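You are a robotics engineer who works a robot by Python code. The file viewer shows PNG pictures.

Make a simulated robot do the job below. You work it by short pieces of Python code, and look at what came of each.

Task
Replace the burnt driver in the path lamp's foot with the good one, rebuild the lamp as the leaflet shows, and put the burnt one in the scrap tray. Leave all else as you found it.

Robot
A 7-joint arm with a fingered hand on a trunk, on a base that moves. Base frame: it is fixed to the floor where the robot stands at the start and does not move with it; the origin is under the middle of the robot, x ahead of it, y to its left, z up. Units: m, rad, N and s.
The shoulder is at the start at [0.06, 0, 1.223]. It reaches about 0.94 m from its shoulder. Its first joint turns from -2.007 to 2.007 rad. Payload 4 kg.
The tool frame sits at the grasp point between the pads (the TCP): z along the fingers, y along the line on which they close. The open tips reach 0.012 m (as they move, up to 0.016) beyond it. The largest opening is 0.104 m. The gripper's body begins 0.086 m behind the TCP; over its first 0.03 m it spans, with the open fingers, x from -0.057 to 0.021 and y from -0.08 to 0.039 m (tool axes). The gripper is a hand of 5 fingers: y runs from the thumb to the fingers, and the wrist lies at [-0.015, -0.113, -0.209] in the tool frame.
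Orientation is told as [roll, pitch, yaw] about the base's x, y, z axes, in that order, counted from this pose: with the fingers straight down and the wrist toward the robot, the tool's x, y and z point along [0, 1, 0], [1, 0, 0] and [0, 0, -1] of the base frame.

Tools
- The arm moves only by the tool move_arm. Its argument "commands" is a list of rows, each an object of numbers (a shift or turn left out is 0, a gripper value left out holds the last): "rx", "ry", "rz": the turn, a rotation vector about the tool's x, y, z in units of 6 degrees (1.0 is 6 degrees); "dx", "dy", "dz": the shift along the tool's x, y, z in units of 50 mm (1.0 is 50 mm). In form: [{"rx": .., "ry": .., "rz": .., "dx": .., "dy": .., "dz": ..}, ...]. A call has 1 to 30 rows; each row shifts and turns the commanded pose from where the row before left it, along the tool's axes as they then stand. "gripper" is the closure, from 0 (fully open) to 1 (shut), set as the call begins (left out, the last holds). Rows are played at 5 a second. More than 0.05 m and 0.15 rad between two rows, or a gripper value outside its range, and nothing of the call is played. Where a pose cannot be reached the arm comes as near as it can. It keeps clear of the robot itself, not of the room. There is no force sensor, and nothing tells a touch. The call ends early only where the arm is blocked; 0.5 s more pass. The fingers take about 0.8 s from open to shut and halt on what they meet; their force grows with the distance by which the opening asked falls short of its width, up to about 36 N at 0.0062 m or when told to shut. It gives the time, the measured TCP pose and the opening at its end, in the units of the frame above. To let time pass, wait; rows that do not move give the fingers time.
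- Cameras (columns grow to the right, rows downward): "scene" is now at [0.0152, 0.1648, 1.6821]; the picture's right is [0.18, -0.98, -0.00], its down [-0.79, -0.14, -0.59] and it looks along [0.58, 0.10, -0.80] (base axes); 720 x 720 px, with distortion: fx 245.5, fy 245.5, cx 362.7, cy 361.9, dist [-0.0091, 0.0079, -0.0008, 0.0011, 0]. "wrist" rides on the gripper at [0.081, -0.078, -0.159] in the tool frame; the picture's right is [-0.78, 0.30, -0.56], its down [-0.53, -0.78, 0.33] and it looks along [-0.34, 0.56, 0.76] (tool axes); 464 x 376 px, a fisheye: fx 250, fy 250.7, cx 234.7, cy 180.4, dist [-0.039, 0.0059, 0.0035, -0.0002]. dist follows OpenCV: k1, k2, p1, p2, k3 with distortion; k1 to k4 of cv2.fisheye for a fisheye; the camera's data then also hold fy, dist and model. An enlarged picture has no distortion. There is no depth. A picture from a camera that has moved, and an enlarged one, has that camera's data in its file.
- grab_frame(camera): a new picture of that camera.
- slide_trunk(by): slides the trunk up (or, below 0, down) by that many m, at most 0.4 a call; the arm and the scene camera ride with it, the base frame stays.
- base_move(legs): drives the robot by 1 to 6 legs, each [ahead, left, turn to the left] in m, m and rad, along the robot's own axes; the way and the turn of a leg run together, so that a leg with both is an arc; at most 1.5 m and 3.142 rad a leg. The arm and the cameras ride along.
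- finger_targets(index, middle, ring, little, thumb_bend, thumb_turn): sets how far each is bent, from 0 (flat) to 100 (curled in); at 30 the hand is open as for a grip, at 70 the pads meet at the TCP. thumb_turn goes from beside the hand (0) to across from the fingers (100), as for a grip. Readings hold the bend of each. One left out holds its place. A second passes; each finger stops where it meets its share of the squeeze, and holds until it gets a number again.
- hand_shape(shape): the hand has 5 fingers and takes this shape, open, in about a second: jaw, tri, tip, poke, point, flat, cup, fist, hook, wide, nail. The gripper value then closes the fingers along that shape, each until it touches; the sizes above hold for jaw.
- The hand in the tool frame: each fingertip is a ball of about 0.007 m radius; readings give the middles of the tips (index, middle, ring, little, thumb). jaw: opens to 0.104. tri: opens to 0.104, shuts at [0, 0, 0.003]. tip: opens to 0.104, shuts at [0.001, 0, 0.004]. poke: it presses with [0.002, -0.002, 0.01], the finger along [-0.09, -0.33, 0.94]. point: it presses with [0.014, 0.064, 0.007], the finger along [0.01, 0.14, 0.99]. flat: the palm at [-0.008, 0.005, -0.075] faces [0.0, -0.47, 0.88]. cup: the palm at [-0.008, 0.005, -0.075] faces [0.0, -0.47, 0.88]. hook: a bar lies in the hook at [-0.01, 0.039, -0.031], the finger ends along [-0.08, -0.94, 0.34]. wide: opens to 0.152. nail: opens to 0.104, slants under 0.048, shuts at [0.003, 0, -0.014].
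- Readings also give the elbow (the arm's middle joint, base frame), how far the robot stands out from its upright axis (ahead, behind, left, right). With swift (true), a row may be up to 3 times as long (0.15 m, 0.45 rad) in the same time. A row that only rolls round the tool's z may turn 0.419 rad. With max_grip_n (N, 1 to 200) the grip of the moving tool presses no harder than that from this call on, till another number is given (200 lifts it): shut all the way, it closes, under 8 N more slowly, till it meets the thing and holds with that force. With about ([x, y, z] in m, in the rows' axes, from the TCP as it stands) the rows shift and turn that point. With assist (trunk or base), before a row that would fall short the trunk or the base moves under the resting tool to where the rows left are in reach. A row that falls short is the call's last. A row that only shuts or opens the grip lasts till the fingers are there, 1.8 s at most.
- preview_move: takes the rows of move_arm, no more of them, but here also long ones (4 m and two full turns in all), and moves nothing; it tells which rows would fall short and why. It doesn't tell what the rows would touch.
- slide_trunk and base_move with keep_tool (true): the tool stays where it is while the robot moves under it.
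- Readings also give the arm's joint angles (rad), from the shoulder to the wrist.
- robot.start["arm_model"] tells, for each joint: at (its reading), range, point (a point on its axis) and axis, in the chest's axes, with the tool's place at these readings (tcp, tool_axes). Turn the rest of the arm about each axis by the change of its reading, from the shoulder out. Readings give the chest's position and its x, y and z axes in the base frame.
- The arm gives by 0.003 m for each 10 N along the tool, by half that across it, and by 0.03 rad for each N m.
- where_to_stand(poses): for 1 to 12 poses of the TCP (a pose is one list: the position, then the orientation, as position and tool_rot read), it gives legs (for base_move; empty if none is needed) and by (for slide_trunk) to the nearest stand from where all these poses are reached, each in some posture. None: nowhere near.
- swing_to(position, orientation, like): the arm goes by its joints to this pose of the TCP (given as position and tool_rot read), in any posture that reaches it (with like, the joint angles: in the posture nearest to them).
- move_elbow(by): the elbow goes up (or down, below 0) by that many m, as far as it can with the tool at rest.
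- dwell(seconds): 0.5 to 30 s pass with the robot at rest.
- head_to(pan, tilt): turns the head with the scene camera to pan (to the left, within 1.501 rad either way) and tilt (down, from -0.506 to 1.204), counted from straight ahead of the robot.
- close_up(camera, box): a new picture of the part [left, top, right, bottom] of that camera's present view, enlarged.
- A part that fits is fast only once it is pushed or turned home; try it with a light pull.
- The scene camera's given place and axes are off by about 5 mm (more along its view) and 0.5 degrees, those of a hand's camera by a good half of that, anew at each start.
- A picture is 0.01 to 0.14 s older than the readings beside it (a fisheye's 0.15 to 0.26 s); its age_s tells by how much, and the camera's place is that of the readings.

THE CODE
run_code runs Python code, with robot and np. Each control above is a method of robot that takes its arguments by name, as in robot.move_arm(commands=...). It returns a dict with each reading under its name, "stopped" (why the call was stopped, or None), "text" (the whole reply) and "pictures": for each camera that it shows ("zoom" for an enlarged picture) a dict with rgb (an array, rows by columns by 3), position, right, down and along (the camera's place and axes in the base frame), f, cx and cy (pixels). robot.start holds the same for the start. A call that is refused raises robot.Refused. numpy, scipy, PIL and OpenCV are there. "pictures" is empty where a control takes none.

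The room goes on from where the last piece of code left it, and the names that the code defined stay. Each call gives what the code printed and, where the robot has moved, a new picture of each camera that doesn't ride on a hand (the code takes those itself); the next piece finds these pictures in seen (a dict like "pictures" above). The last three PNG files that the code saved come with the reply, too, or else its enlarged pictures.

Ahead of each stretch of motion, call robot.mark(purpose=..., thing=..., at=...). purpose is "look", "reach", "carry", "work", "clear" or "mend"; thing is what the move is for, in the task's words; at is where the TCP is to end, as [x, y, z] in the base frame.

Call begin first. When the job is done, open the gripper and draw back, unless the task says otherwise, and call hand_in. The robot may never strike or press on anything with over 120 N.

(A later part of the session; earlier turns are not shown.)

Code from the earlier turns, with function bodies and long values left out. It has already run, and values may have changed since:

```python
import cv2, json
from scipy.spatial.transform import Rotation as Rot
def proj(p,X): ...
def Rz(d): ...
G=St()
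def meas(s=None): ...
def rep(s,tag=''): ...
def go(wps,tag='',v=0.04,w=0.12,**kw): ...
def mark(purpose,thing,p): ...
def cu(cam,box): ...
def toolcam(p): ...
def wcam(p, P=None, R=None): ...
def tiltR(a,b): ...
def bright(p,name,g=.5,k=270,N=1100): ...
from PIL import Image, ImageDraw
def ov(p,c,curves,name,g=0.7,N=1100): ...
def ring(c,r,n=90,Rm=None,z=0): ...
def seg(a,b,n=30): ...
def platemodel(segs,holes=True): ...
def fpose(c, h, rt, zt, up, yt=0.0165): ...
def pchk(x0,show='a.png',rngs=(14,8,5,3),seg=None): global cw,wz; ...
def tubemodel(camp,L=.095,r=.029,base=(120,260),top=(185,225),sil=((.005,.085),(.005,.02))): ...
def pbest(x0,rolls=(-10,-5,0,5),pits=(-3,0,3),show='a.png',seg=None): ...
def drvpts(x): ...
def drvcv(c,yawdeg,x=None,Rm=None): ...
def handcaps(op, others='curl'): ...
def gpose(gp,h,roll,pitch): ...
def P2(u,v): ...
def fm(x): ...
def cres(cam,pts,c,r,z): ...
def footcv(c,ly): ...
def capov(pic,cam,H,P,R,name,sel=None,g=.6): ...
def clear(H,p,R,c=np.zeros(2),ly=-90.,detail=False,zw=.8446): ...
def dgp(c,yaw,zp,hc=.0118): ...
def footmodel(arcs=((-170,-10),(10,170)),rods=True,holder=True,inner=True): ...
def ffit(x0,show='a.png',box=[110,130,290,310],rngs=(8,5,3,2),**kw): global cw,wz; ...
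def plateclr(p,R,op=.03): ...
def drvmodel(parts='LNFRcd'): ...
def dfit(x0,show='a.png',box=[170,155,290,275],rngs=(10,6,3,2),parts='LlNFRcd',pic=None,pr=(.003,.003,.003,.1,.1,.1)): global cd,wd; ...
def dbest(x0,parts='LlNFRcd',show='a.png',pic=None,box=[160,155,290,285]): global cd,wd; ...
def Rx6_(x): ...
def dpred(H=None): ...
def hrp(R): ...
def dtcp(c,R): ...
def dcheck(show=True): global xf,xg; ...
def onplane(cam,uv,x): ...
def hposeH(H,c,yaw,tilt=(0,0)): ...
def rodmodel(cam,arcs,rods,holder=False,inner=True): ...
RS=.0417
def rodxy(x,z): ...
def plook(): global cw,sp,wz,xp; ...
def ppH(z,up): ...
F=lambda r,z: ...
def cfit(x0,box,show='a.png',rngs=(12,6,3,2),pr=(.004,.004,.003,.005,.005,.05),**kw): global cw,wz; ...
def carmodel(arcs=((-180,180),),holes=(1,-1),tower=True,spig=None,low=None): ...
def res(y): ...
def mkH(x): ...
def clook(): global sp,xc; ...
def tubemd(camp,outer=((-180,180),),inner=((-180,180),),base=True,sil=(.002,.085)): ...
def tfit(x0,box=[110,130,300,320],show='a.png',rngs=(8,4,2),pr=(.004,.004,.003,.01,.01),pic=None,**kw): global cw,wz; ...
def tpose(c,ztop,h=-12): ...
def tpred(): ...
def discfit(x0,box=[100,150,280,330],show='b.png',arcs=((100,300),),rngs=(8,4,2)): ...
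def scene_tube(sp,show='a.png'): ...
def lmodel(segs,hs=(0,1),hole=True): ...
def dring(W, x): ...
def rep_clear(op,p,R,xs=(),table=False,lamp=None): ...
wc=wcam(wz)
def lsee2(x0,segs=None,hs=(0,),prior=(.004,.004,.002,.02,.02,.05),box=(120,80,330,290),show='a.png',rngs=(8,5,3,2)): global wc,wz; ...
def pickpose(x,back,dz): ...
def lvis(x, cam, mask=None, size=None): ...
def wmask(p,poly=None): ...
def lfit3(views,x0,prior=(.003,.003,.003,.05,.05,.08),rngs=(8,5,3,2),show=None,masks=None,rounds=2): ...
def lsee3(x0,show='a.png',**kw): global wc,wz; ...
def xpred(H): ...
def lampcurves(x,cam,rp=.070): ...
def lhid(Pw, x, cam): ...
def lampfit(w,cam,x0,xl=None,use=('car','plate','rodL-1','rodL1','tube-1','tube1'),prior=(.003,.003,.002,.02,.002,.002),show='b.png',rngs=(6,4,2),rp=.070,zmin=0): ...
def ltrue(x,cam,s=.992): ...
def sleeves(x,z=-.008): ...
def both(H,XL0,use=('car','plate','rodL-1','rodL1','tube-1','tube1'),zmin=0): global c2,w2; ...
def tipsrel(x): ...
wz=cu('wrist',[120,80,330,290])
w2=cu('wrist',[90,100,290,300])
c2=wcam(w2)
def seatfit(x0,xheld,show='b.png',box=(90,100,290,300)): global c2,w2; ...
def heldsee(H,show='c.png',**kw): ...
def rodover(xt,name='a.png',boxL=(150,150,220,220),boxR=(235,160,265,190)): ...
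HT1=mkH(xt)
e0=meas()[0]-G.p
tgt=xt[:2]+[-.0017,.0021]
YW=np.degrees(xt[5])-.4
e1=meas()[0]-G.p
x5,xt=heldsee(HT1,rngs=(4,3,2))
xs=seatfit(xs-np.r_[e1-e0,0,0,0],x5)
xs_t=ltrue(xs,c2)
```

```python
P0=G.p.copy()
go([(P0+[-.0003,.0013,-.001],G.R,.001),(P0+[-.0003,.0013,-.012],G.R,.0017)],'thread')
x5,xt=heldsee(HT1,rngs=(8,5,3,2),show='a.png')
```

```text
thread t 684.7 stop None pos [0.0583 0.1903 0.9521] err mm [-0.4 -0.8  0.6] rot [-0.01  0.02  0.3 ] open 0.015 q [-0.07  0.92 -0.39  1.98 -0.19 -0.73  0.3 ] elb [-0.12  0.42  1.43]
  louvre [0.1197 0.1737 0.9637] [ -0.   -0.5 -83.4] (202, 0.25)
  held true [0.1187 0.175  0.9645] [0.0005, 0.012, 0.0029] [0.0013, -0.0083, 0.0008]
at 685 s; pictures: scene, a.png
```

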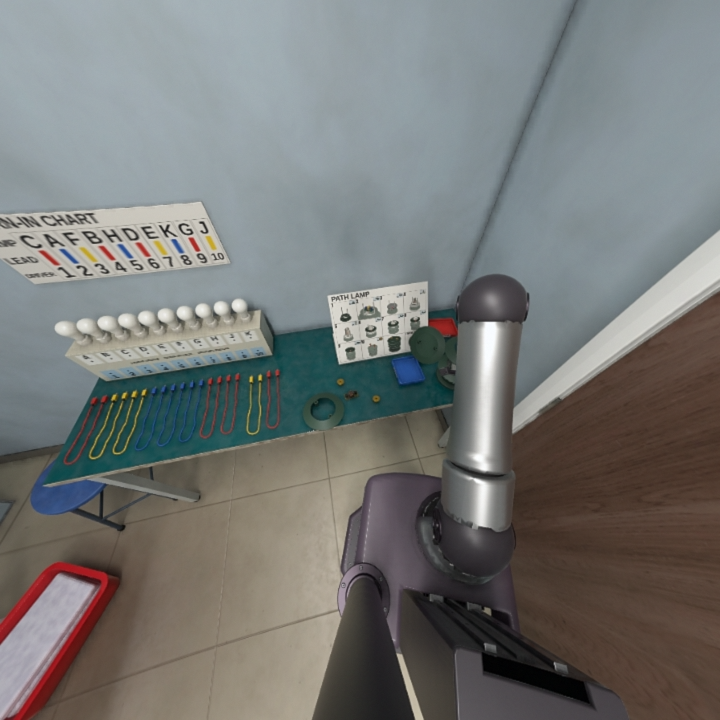

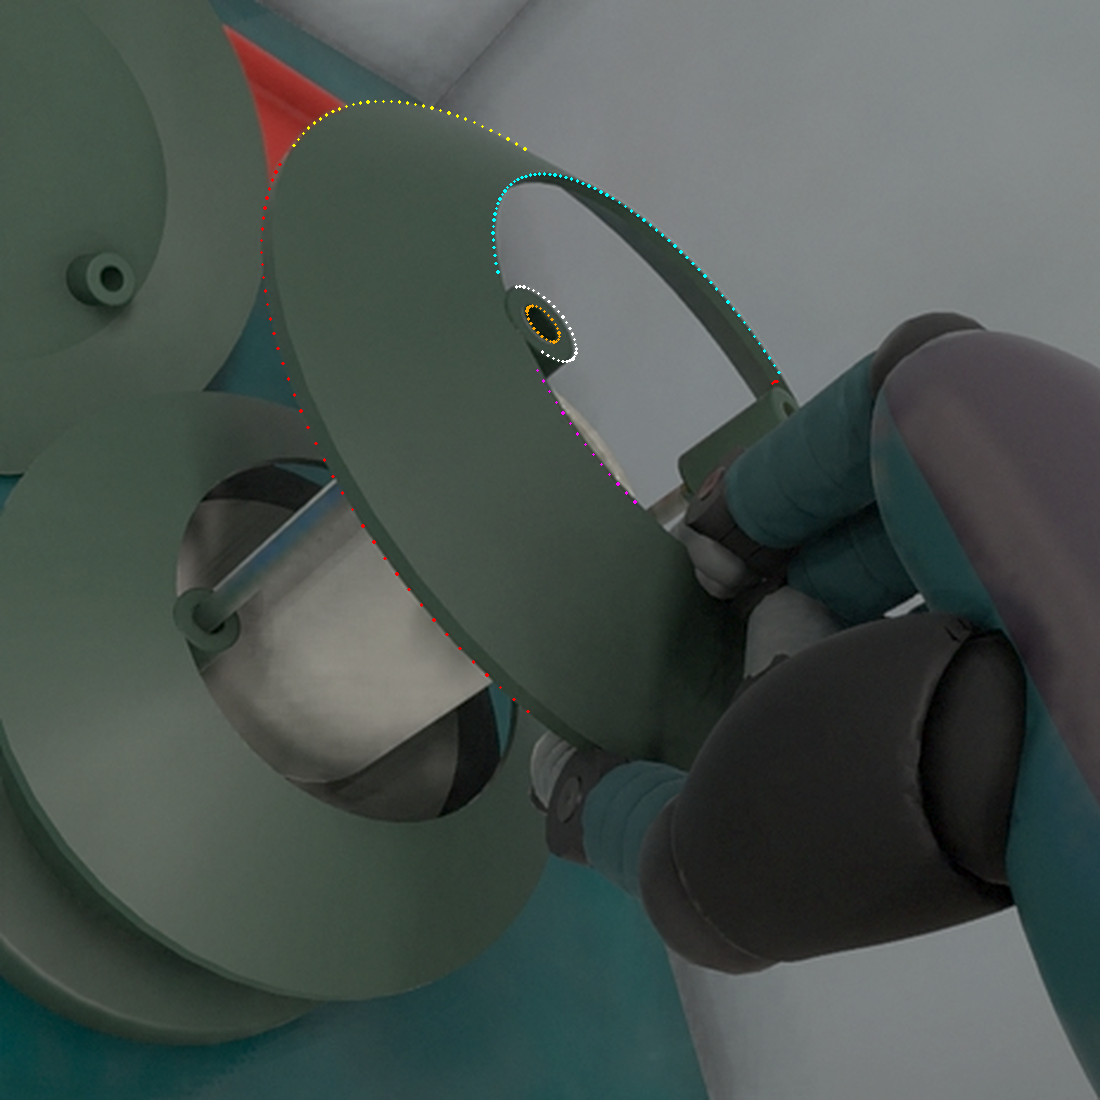

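```python
HT1=mkH(xt)
go([(G.p+[0,.0005,-.030],G.R)],'lower',v=.007)
x5,xt=heldsee(HT1,rngs=(8,5,3,2),show='b.png'); print(tipsrel(xt))
if np.abs(np.degrees(xt[3:5])).max()<2:
    HT1=mkH(xt)
    go([(G.p+[0,0,.902-xt[2]],G.R)],'lower',v=.007)
    x5,xt=heldsee(HT1,rngs=(8,5,3,2),show='a.png'); print(tipsrel(xt),hrp(G.R))
```

```text
lower t 686.4 stop None pos [0.0595 0.1904 0.939 ] err mm [ 0.8 -1.2 17.5] rot [-1.25 -1.79 -0.36] open 0.0141 q [-0.08  0.99 -0.39  1.96 -0.12 -0.81  0.28] elb [-0.11  0.42  1.41]
  louvre [0.1208 0.1754 0.9352] [  3.1  -5.4 -84.8] (183, 0.5)
  held true [0.1198 0.1767 0.936 ] [0.0018, 0.0102, 0.0023] [0.0014, -0.0089, 0.0019]
[(0.0525, -0.0135), (0.0702, -0.0194)]
at 686 s; pictures: scene, b.png
```

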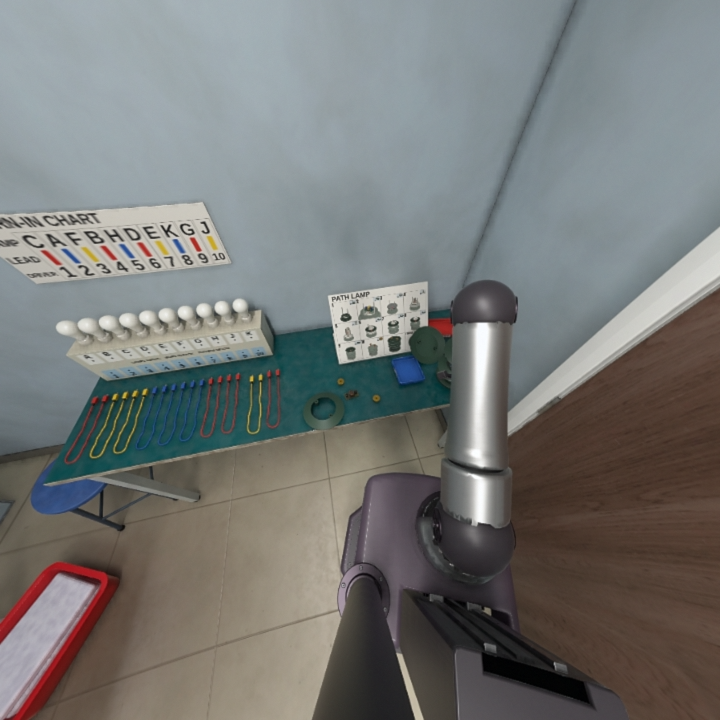

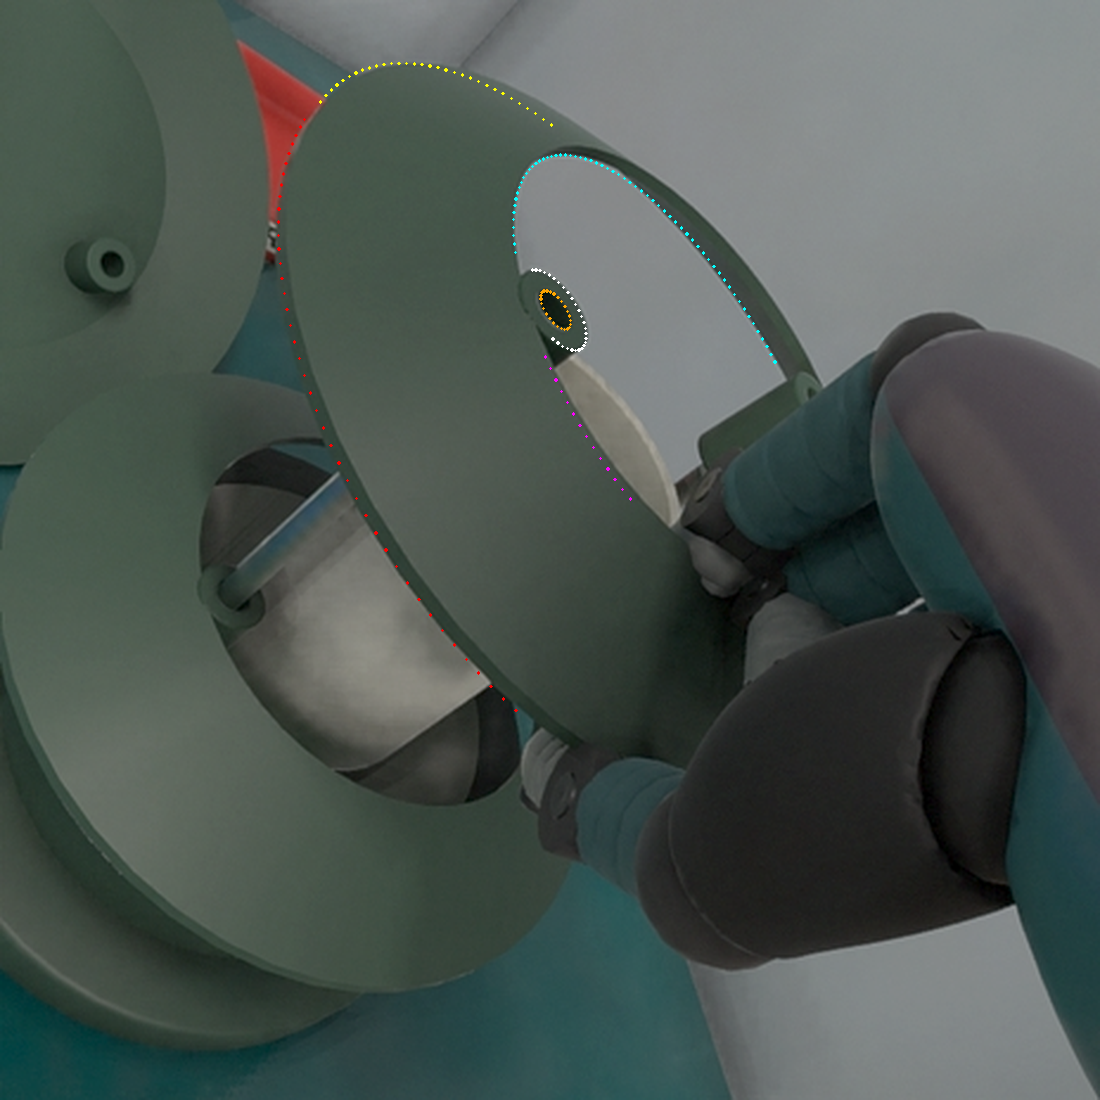

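```python
mark('mend','louvre',G.p+[0,0,.023])
go([(G.p+[0,0,.021],G.R)],'relieve',v=.007)
x5=lsee3(xpred(HT1)+[.001,-.001,.002,.03,-.07,0],rngs=(12,8,5,3),show='a.png'); xt=ltrue(x5,wc); print(xt[:3],G.s['fingertips'],G.s['bend'])
xs=seatfit(xs,x5)
```

```text
relieve t 687.5 stop None pos [0.0575 0.1922 0.9428] err mm [-1.2  0.6  0.3] rot [-0.14 -0.11 -0.24] open 0.0141 q [-0.07  0.95 -0.39  1.97 -0.16 -0.75  0.29] elb [-0.12  0.42  1.43]
  louvre [0.1198 0.1743 0.9579] [ -2.6  -3.1 -84. ] (212, 0.27)
[0.1188 0.1757 0.9587] [[0.0018, 0.0102, 0.0023], [-0.0082, -0.0038, -0.0602], [-0.0252, -0.0043, -0.0643], [-0.0367, -0.0058, -0.0707], [0.0014, -0.0089, 0.0019]] [70.0, 100.0, 100.0, 100.0, 66.0, 100.0]
  louvre [0.1174 0.1755 0.8599] [  0.4   0.4 -84.4] (207, 0.25)
at 688 s; pictures: scene, a.png, b.png
```

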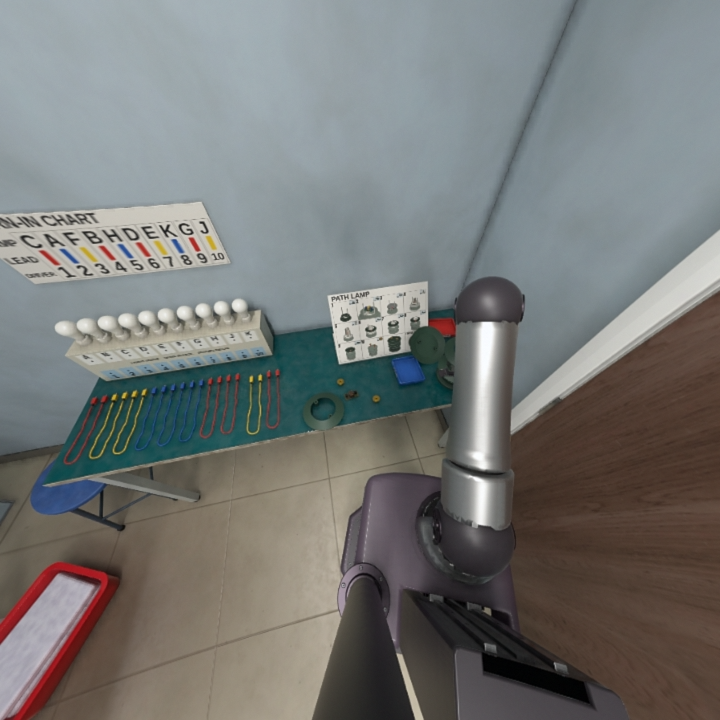

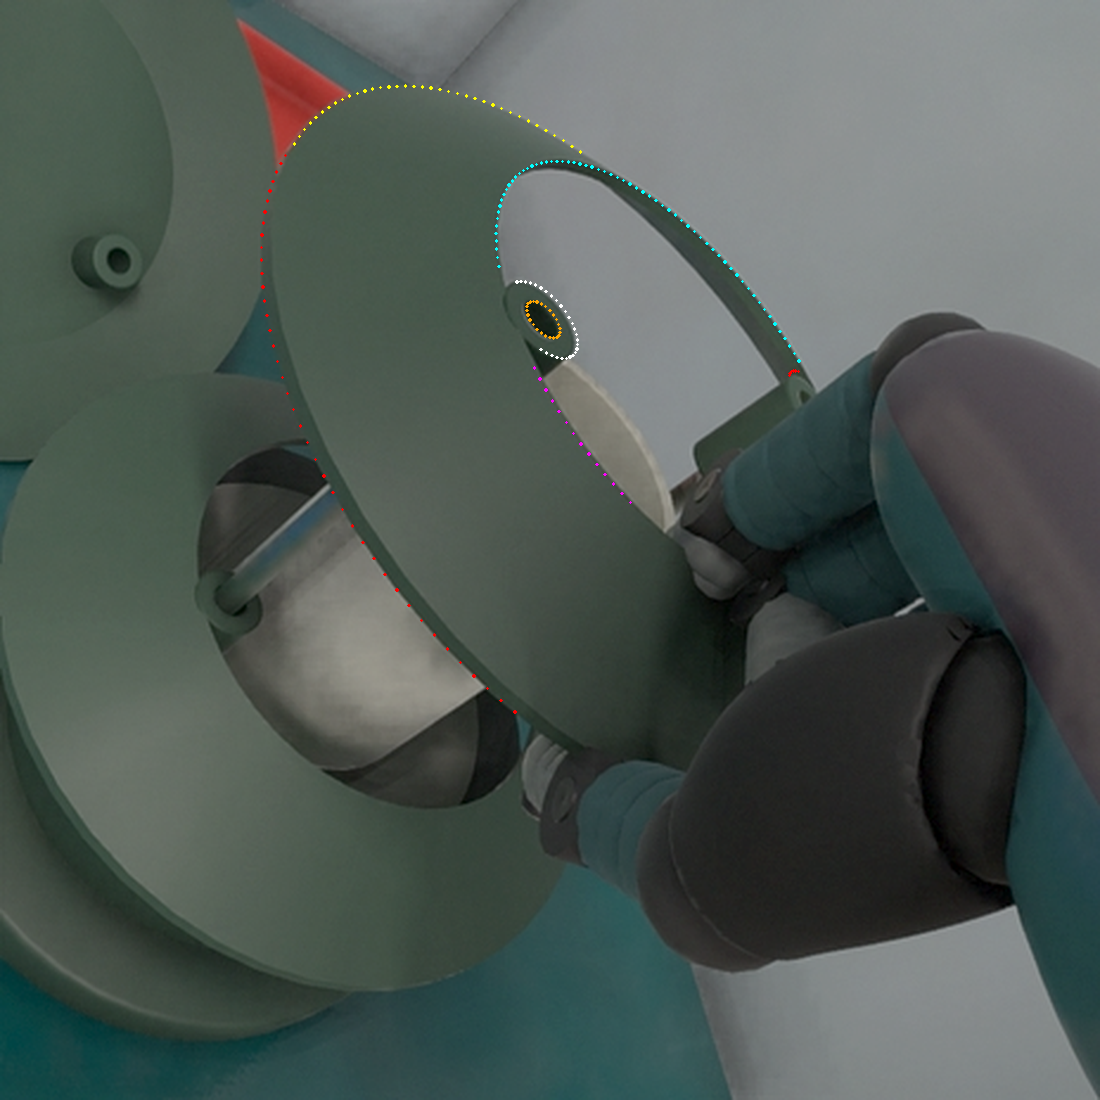

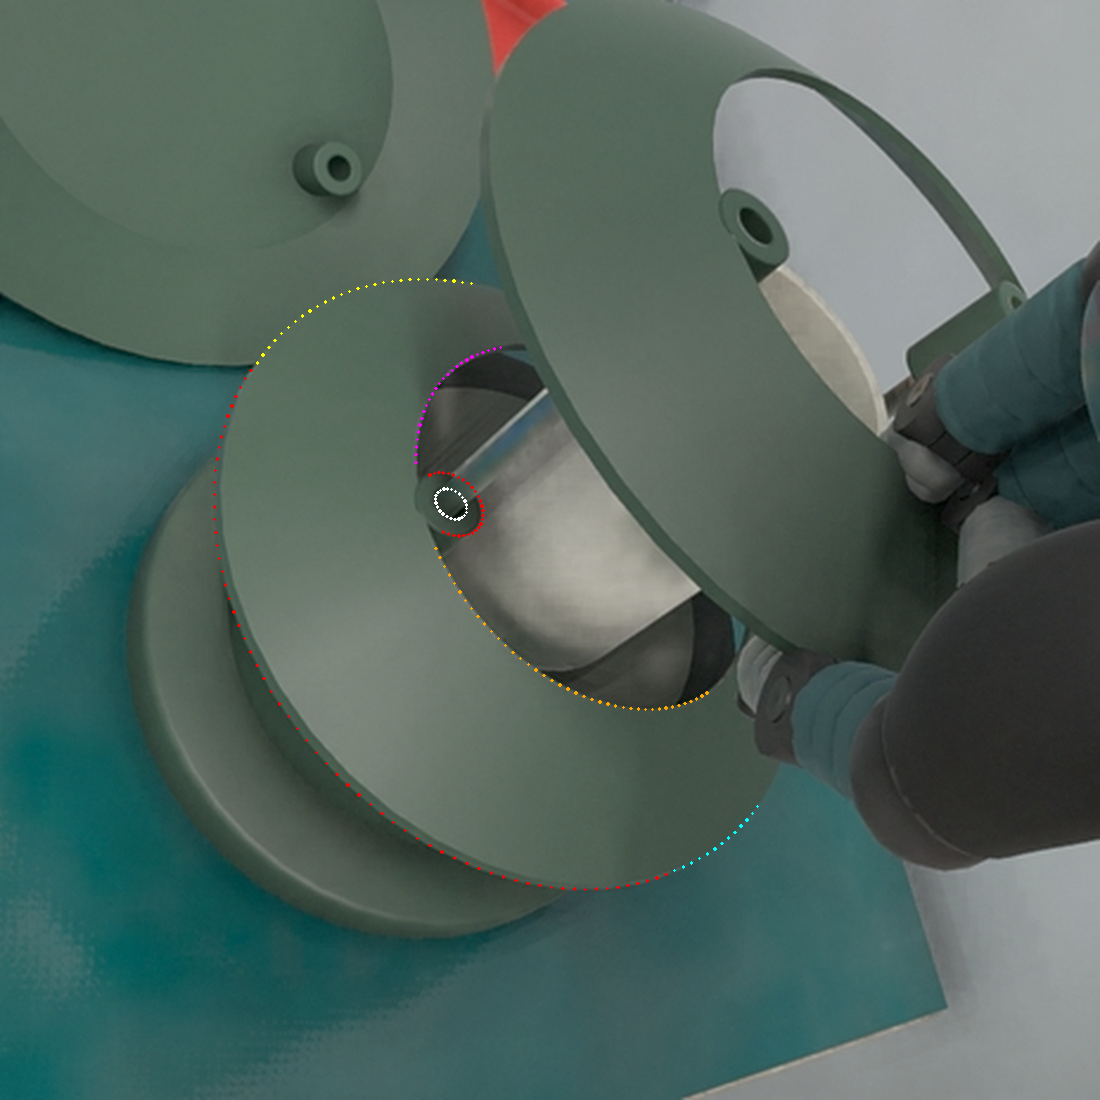

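```python
rodover(xt,boxL=(150,140,220,210),boxR=(240,150,275,185))
print(np.round((np.array(sleeves(xt))-np.array(sleeves(ltrue(xs,c2),.0205)))*1e3,1),np.round(sleeves(xt),4))
print(rep_clear(.012,G.p,G.R,[xt],lamp=np.r_[.1175,.1755,-85]))
```

```text
[[ 2.4 -1.4 66.2]
 [ 2.8 -1.3 71.2]] [[0.1149 0.2167 0.9486]
 [0.1236 0.1339 0.9528]]
{'ring0': 'i2 -3.1 t2 2.0 m2 -0.2', 'tube': 'itip 10.9 ttip 35.5 m1 32.9', 'plate': 'itip 83.6 ttip 78.4 m2 115.6', 'rods': 'i2 37.6 ttip 58.4 m1 50.8'}
at 688 s; pictures: a.png
```

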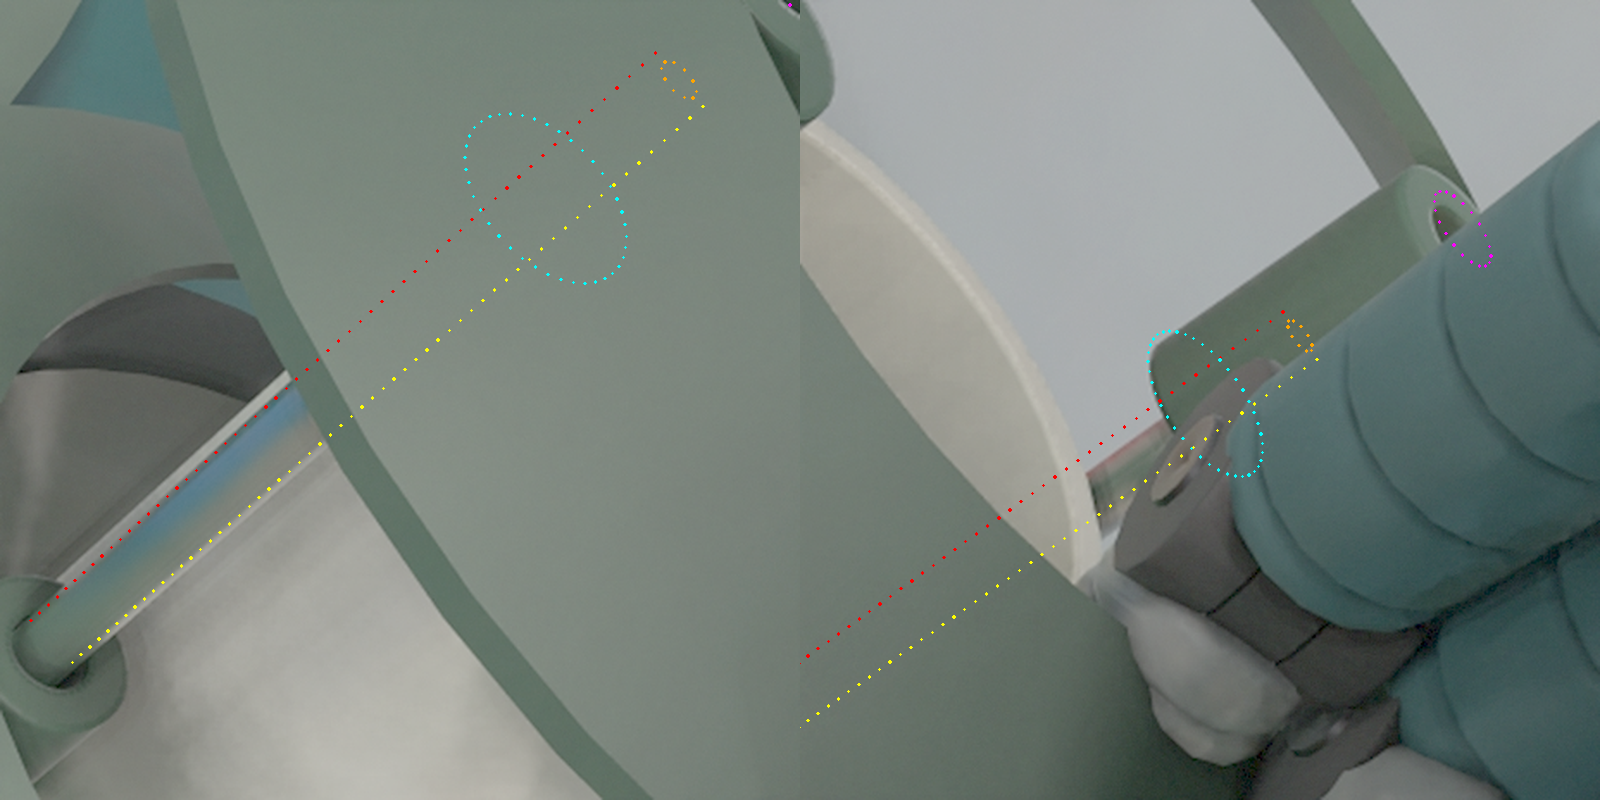

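```python
HT1=mkH(xt); tgt=np.array([.1172,.1767]); YW=-84.2
mark('carry','louvre',hposeH(HT1,[*tgt,.902],YW,(0,1))[0])
go([hposeH(HT1,[*tgt,xt[2]+.001],YW,(0,1.0))],'level',v=.002,w=.03)
x5,xt=heldsee(HT1,rngs=(8,5,3,2),show='b.png')
if np.abs(np.degrees(xt[3:5])-[0,1]).max()<1.6:
    HT1=mkH(xt)
    go([(G.p+[0,0,-.011],G.R)],'lower',v=.004)
    x5,xt=heldsee(HT1,rngs=(8,5,3,2),show='a.png')
```

```text
level t 689.8 stop None pos [0.057  0.1934 0.9488] err mm [ 0.8 -0.2  0.2] rot [ 0.05  0.16 -0.05] open 0.0147 q [-0.05  0.89 -0.37  1.95 -0.24 -0.59  0.32] elb [-0.13  0.42  1.44]
  louvre [0.1182 0.1746 0.9567] [  0.4   2.6 -84.4] (203, 0.27)
  held true [0.1173 0.1759 0.9577] [0.0018, 0.0102, 0.0023] [0.0018, -0.0087, 0.0016]
lower t 690.9 stop None pos [0.0581 0.1945 0.9389] err mm [1.9 1.  1.3] rot [-0.09  0.03 -0.01] open 0.0148 q [-0.06  0.92 -0.37  1.95 -0.22 -0.62  0.32] elb [-0.12  0.42  1.43]
  louvre [0.1182 0.1742 0.9467] [ -0.3   2.1 -84.7] (208, 0.24)
  held true [0.1173 0.1755 0.9476] [0.0017, 0.0111, 0.0027] [0.0018, -0.0087, 0.0016]
at 691 s; pictures: scene, b.png, a.png
```

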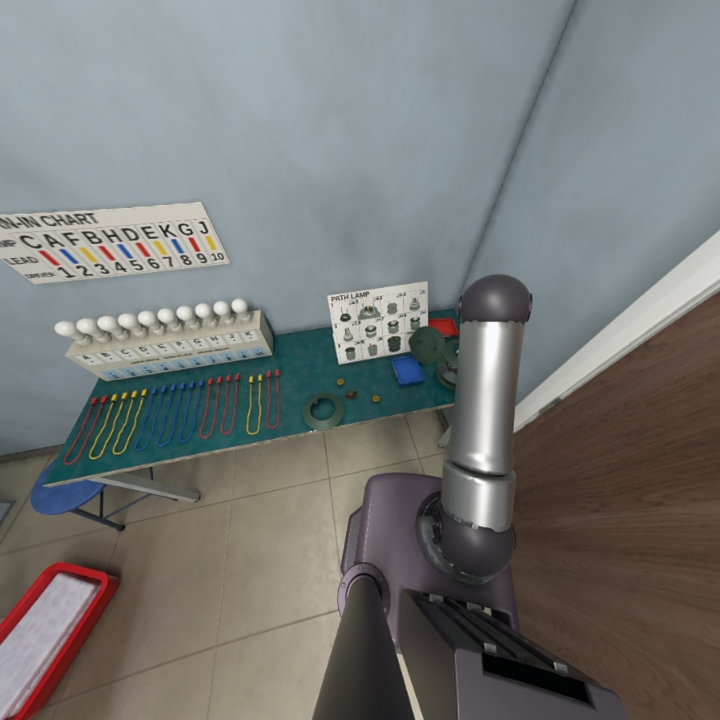

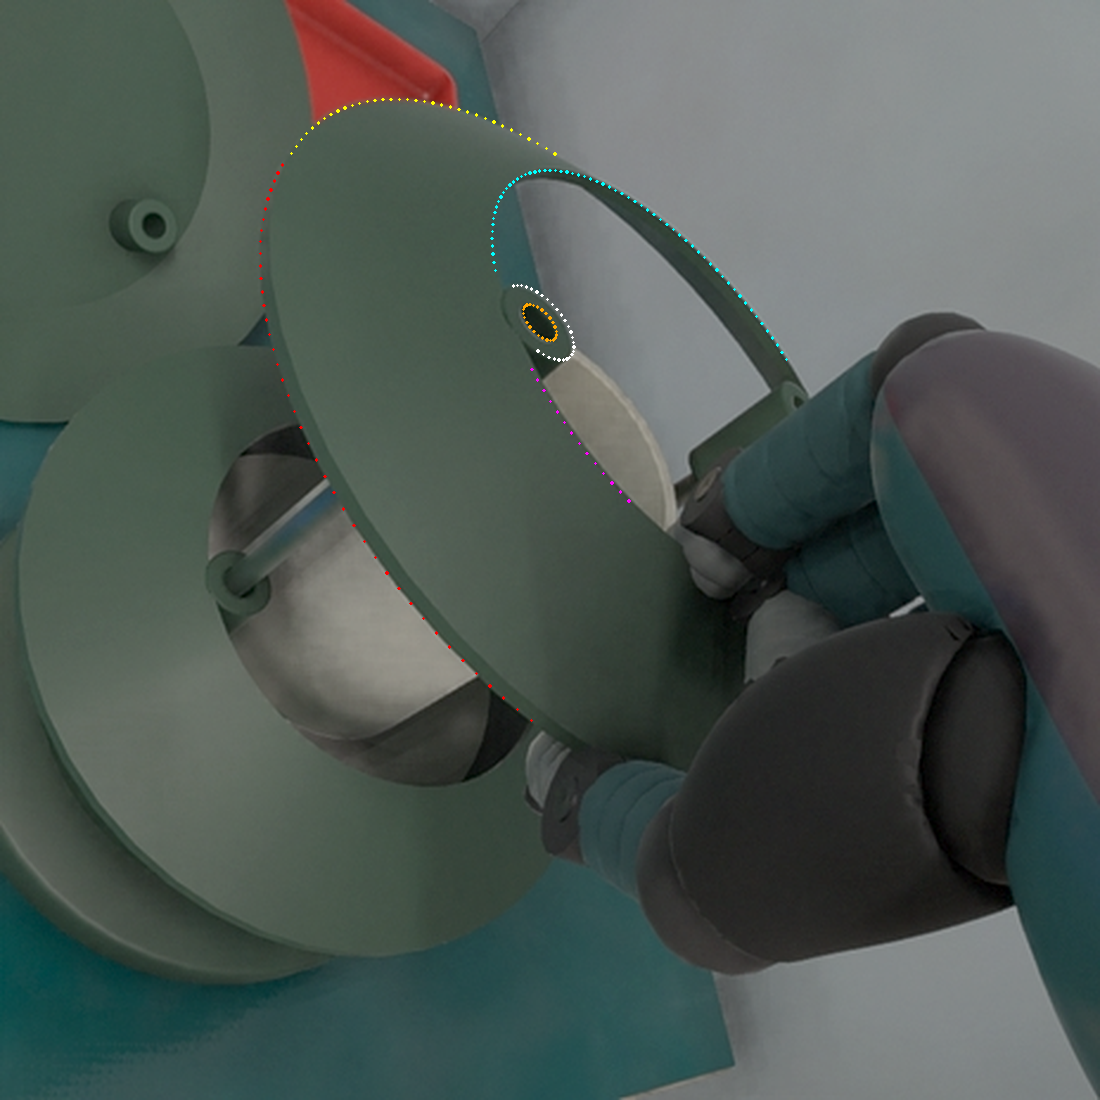

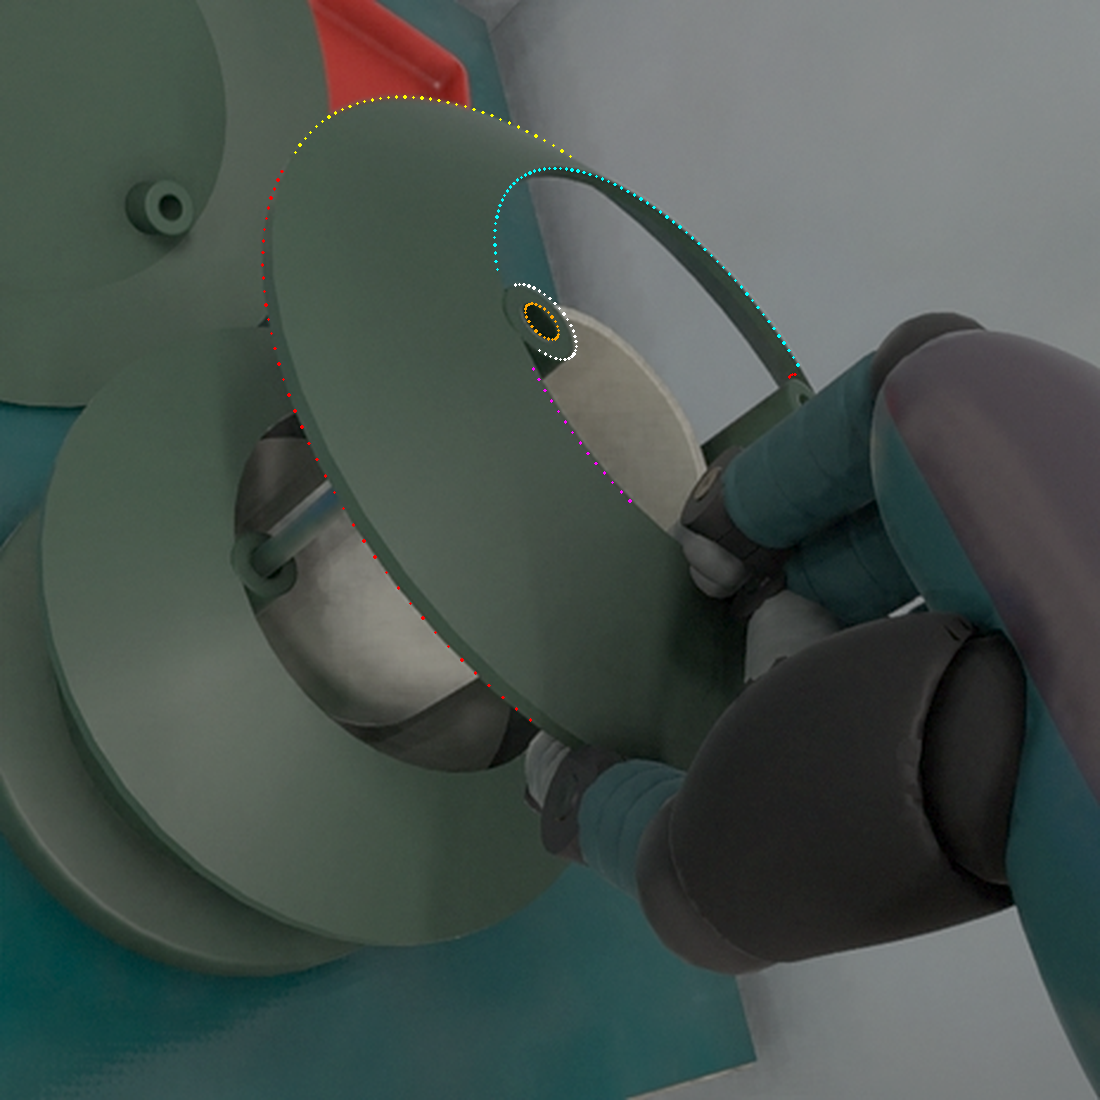

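```python
def lower_steps(zend,step=.015,dxy=(0,0),v=.006):
    global HT1,xt,x5
    first=True
    while xt[2]>zend+.002:
        HT1=mkH(xt); dz=min(step,xt[2]-zend); d=np.r_[dxy,0] if first else np.zeros(3); first=False
        go([(G.p+d+[0,0,-dz],G.R)],'lower',v=v)
        x5,xt=heldsee(HT1,rngs=(8,5,3,2),show='a.png')
        e=meas()[0]-G.p; tl=np.degrees(xt[3:5])
        if e[2]>.003 or abs(tl[0])>2.3 or tl[1]<-1.2 or tl[1]>3.2: print('STOP',e,tl); return False
    return True
print(hrp(G.R),rep_clear(.014,G.p+[0,0,-.045],G.R,[],lamp=np.r_[.1165,.1755,-85]))
lower_steps(.902,dxy=(-.0012,0)); print(tipsrel(xt))
```

```text
[-30.7  -6.   14.6] {'tube': 'i1 2.2 ttip 39.0 m1 8.0', 'plate': 'itip 32.7 ttip 29.5 m2 66.8', 'rods': 'i1 27.4 ttip 60.3 palm 27.9'}
lower t 692.3 stop None pos [0.0553 0.1932 0.924 ] err mm [ 0.4 -0.4  1.4] rot [-0.09  0.03 -0.01] open 0.0147 q [-0.05  0.97 -0.36  1.93 -0.2  -0.65  0.31] elb [-0.11  0.41  1.42]
  louvre [0.1169 0.1752 0.9336] [  0.8   0.5 -84.5] (207, 0.25)
  held true [0.116  0.1764 0.9345] [0.002, 0.0116, 0.0023] [0.0029, -0.0087, 0.0018]
lower t 693.4 stop None pos [0.0564 0.1945 0.9089] err mm [1.4 1.  1.3] rot [-0.27 -0.06 -0.03] open 0.0146 q [-0.06  1.01 -0.36  1.92 -0.18 -0.68  0.3 ] elb [-0.11  0.41  1.41]
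  louvre [0.1168 0.1747 0.9189] [  0.2   0.4 -84.6] (200, 0.26)
  held true [0.1159 0.176  0.9198] [0.0025, 0.0111, 0.0025] [0.0029, -0.0087, 0.0018]
lower t 694.7 stop None pos [0.0551 0.1949 0.8946] err mm [0.2 1.4 2. ] rot [-0.27 -0.06 -0.03] open 0.0146 q [-0.05  1.05 -0.35  1.9  -0.16 -0.7   0.3 ] elb [-0.1   0.41  1.4 ]
  louvre [0.1175 0.1745 0.9043] [ -0.1  -0.1 -84.5] (191, 0.3)
  held true [0.1166 0.1758 0.9052] [0.0025, 0.0111, 0.0025] [0.0034, -0.008, 0.0019]
lower t 695.4 stop None pos [0.0566 0.194  0.8934] err mm [1.7 0.5 4.1] rot [-0.32 -0.16  0.02] open 0.015 q [-0.05  1.06 -0.35  1.9  -0.16 -0.71  0.3 ] elb [-0.1   0.41  1.39]
  louvre [0.119  0.1741 0.9   ] [  0.9  -1.1 -84.2] (190, 0.37)
  held true [0.1181 0.1754 0.901 ] [0.0025, 0.0111, 0.0025] [0.0034, -0.008, 0.0019]
STOP [0.0017 0.0005 0.0041] [ 0.8641 -1.0772]
[(0.054, -0.0115), (0.0721, -0.0158)]
at 695 s; pictures: scene, a.png
```

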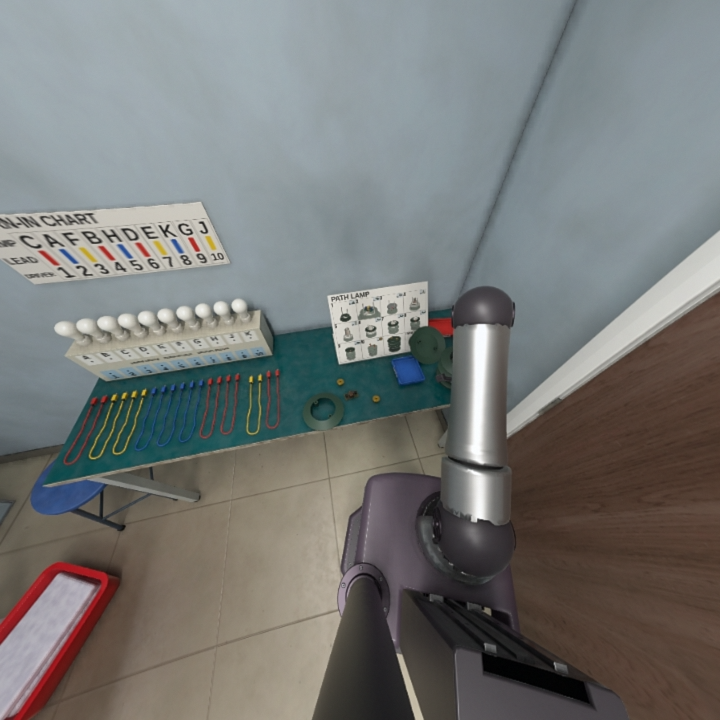

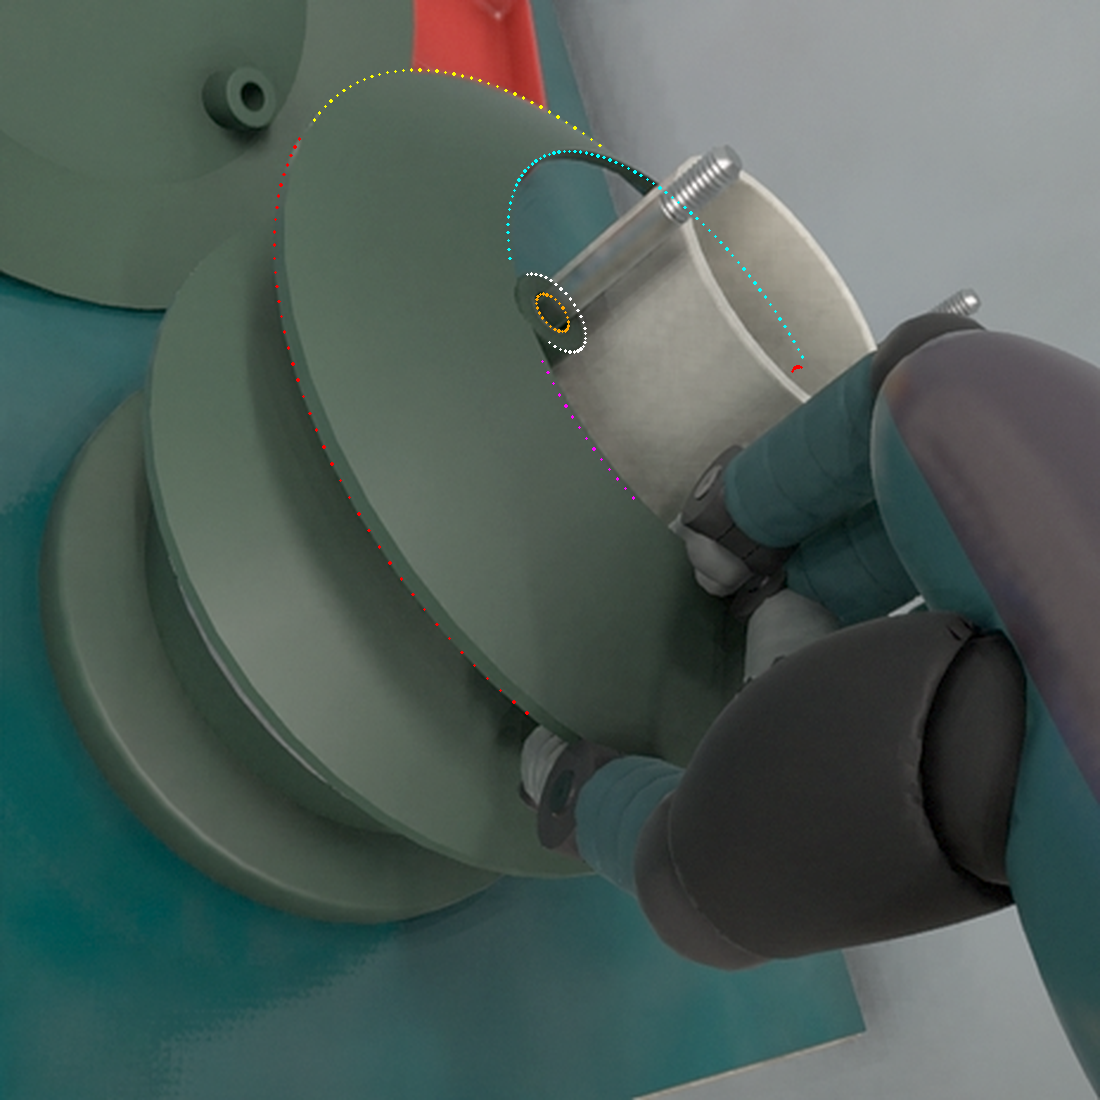

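```python
Pm,Rm_=meas(); xm=xt.copy(); xm[:3]+=Pm-G.p
lampm=np.r_[.1170,.1760,-85]
xseat=np.r_[.117,.176,.888,0,0,np.radians(-85)]
uu=xm[:3]-Pm; uu[2]=0; uu/=np.linalg.norm(uu); axp=np.array([uu[1],-uu[0],0])
def pitched(P,R,deg,piv,d=(0,0,0)):
    Q=Rot.from_rotvec(axp*np.radians(deg)).as_matrix(); return piv+Q@(P-piv)+d,Q@R
piv=Pm+Rm_@np.array([.003,.03,-.03])
for op in(.016,.022):
  for deg,d in((0,0),(5,0),(10,0),(10,.002),(13,.002)):
    P,R=pitched(Pm,Rm_,deg,piv,-d*uu); r=rep_clear(op,P,R,[xseat],lamp=lampm); W=P+R@[0,op/2+.007,.003]
    print(op,deg,d,hrp(R),r['ring0'].split('t')[0:2],r['tube'],'tip r %.4f z %.4f'%(np.linalg.norm(W[:2]-lampm[:2]),W[2]))
```

```text
0.016 0 0 [-30.7  -6.1  14.9] ['i', 'ip -3.6 '] i1 2.0 ttip 40.0 m1 8.2 tip r 0.0483 z 0.8943
0.016 5 0 [-31.2  -4.9  19.7] ['i', 'ip -1.4 '] i1 2.5 ttip 36.1 m1 8.7 tip r 0.0452 z 0.8938
0.016 10 0 [-31.5  -3.5  24.6] ['i', 'ip 0.6 '] i1 3.1 ttip 31.9 m1 9.0 tip r 0.0421 z 0.8936
0.016 10 0.002 [-31.5  -3.5  24.6] ['i', 'ip -1.4 '] i1 5.0 ttip 33.9 m1 11.0 tip r 0.0441 z 0.8936
0.016 13 0.002 [-31.7  -2.7  27.5] ['i', 'ip -0.2 '] i2 4.7 ttip 31.3 m1 11.2 tip r 0.0422 z 0.8935
0.022 0 0 [-30.7  -6.1  14.9] ['i', 'ip -1.7 '] i1 0.6 ttip 42.8 m1 8.2 tip r 0.0456 z 0.8951
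0.022 5 0 [-31.2  -4.9  19.7] ['i', 'ip 0.6 '] i1 1.1 ttip 38.8 m1 8.7 tip r 0.0425 z 0.8948
0.022 10 0 [-31.5  -3.5  24.6] ['i', 'ip 2.8 '] i2 1.5 ttip 34.6 m1 9.0 tip r 0.0395 z 0.8948
0.022 10 0.002 [-31.5  -3.5  24.6] ['i', 'ip 0.8 '] i2 3.5 ttip 36.6 m1 11.0 tip r 0.0415 z 0.8948
0.022 13 0.002 [-31.7  -2.7  27.5] ['i', 'ip 2.0 '] i2 2.6 ttip 33.9 m1 11.2 tip r 0.0397 z 0.8949
at 695 s; pictures: none, as the robot has not moved
```

```python
mark('clear','louvre',G.p+[-.03,.02,.04])
s=robot.finger_targets(index=63,thumb_bend=42); rep(s,'release'); print(G.s['fingertips'],G.s['bend'])
wz=cu('wrist',[120,80,330,290]); bright(wz,'b.png')
x5=lsee3(np.r_[.1175,.1745,.890,0,0,np.radians(-85)],prior=(.002,.002,.01,.03,.03,.03),rngs=(16,10,5,3))
```

```text
release t 696.9 stop None pos [0.054  0.1956 0.8898] err mm [-0.9  2.   0.5] rot [0.17 0.15 0.21] open 0.0427 q [-0.05  1.06 -0.35  1.9  -0.17 -0.7   0.3 ] elb [-0.1   0.4   1.39]
[[0.0, 0.0185, 0.0017], [-0.0077, -0.0026, -0.0605], [-0.0252, -0.0043, -0.0643], [-0.0354, -0.0065, -0.0712], [-0.0012, -0.0393, 0.0036]] [62.0, 100.0, 100.0, 100.0, 47.0, 100.0]
  louvre [0.1184 0.1729 0.8884] [ -0.    0.  -89.9] (173, 0.23)
at 697 s; pictures: scene, b.png, a.png
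```

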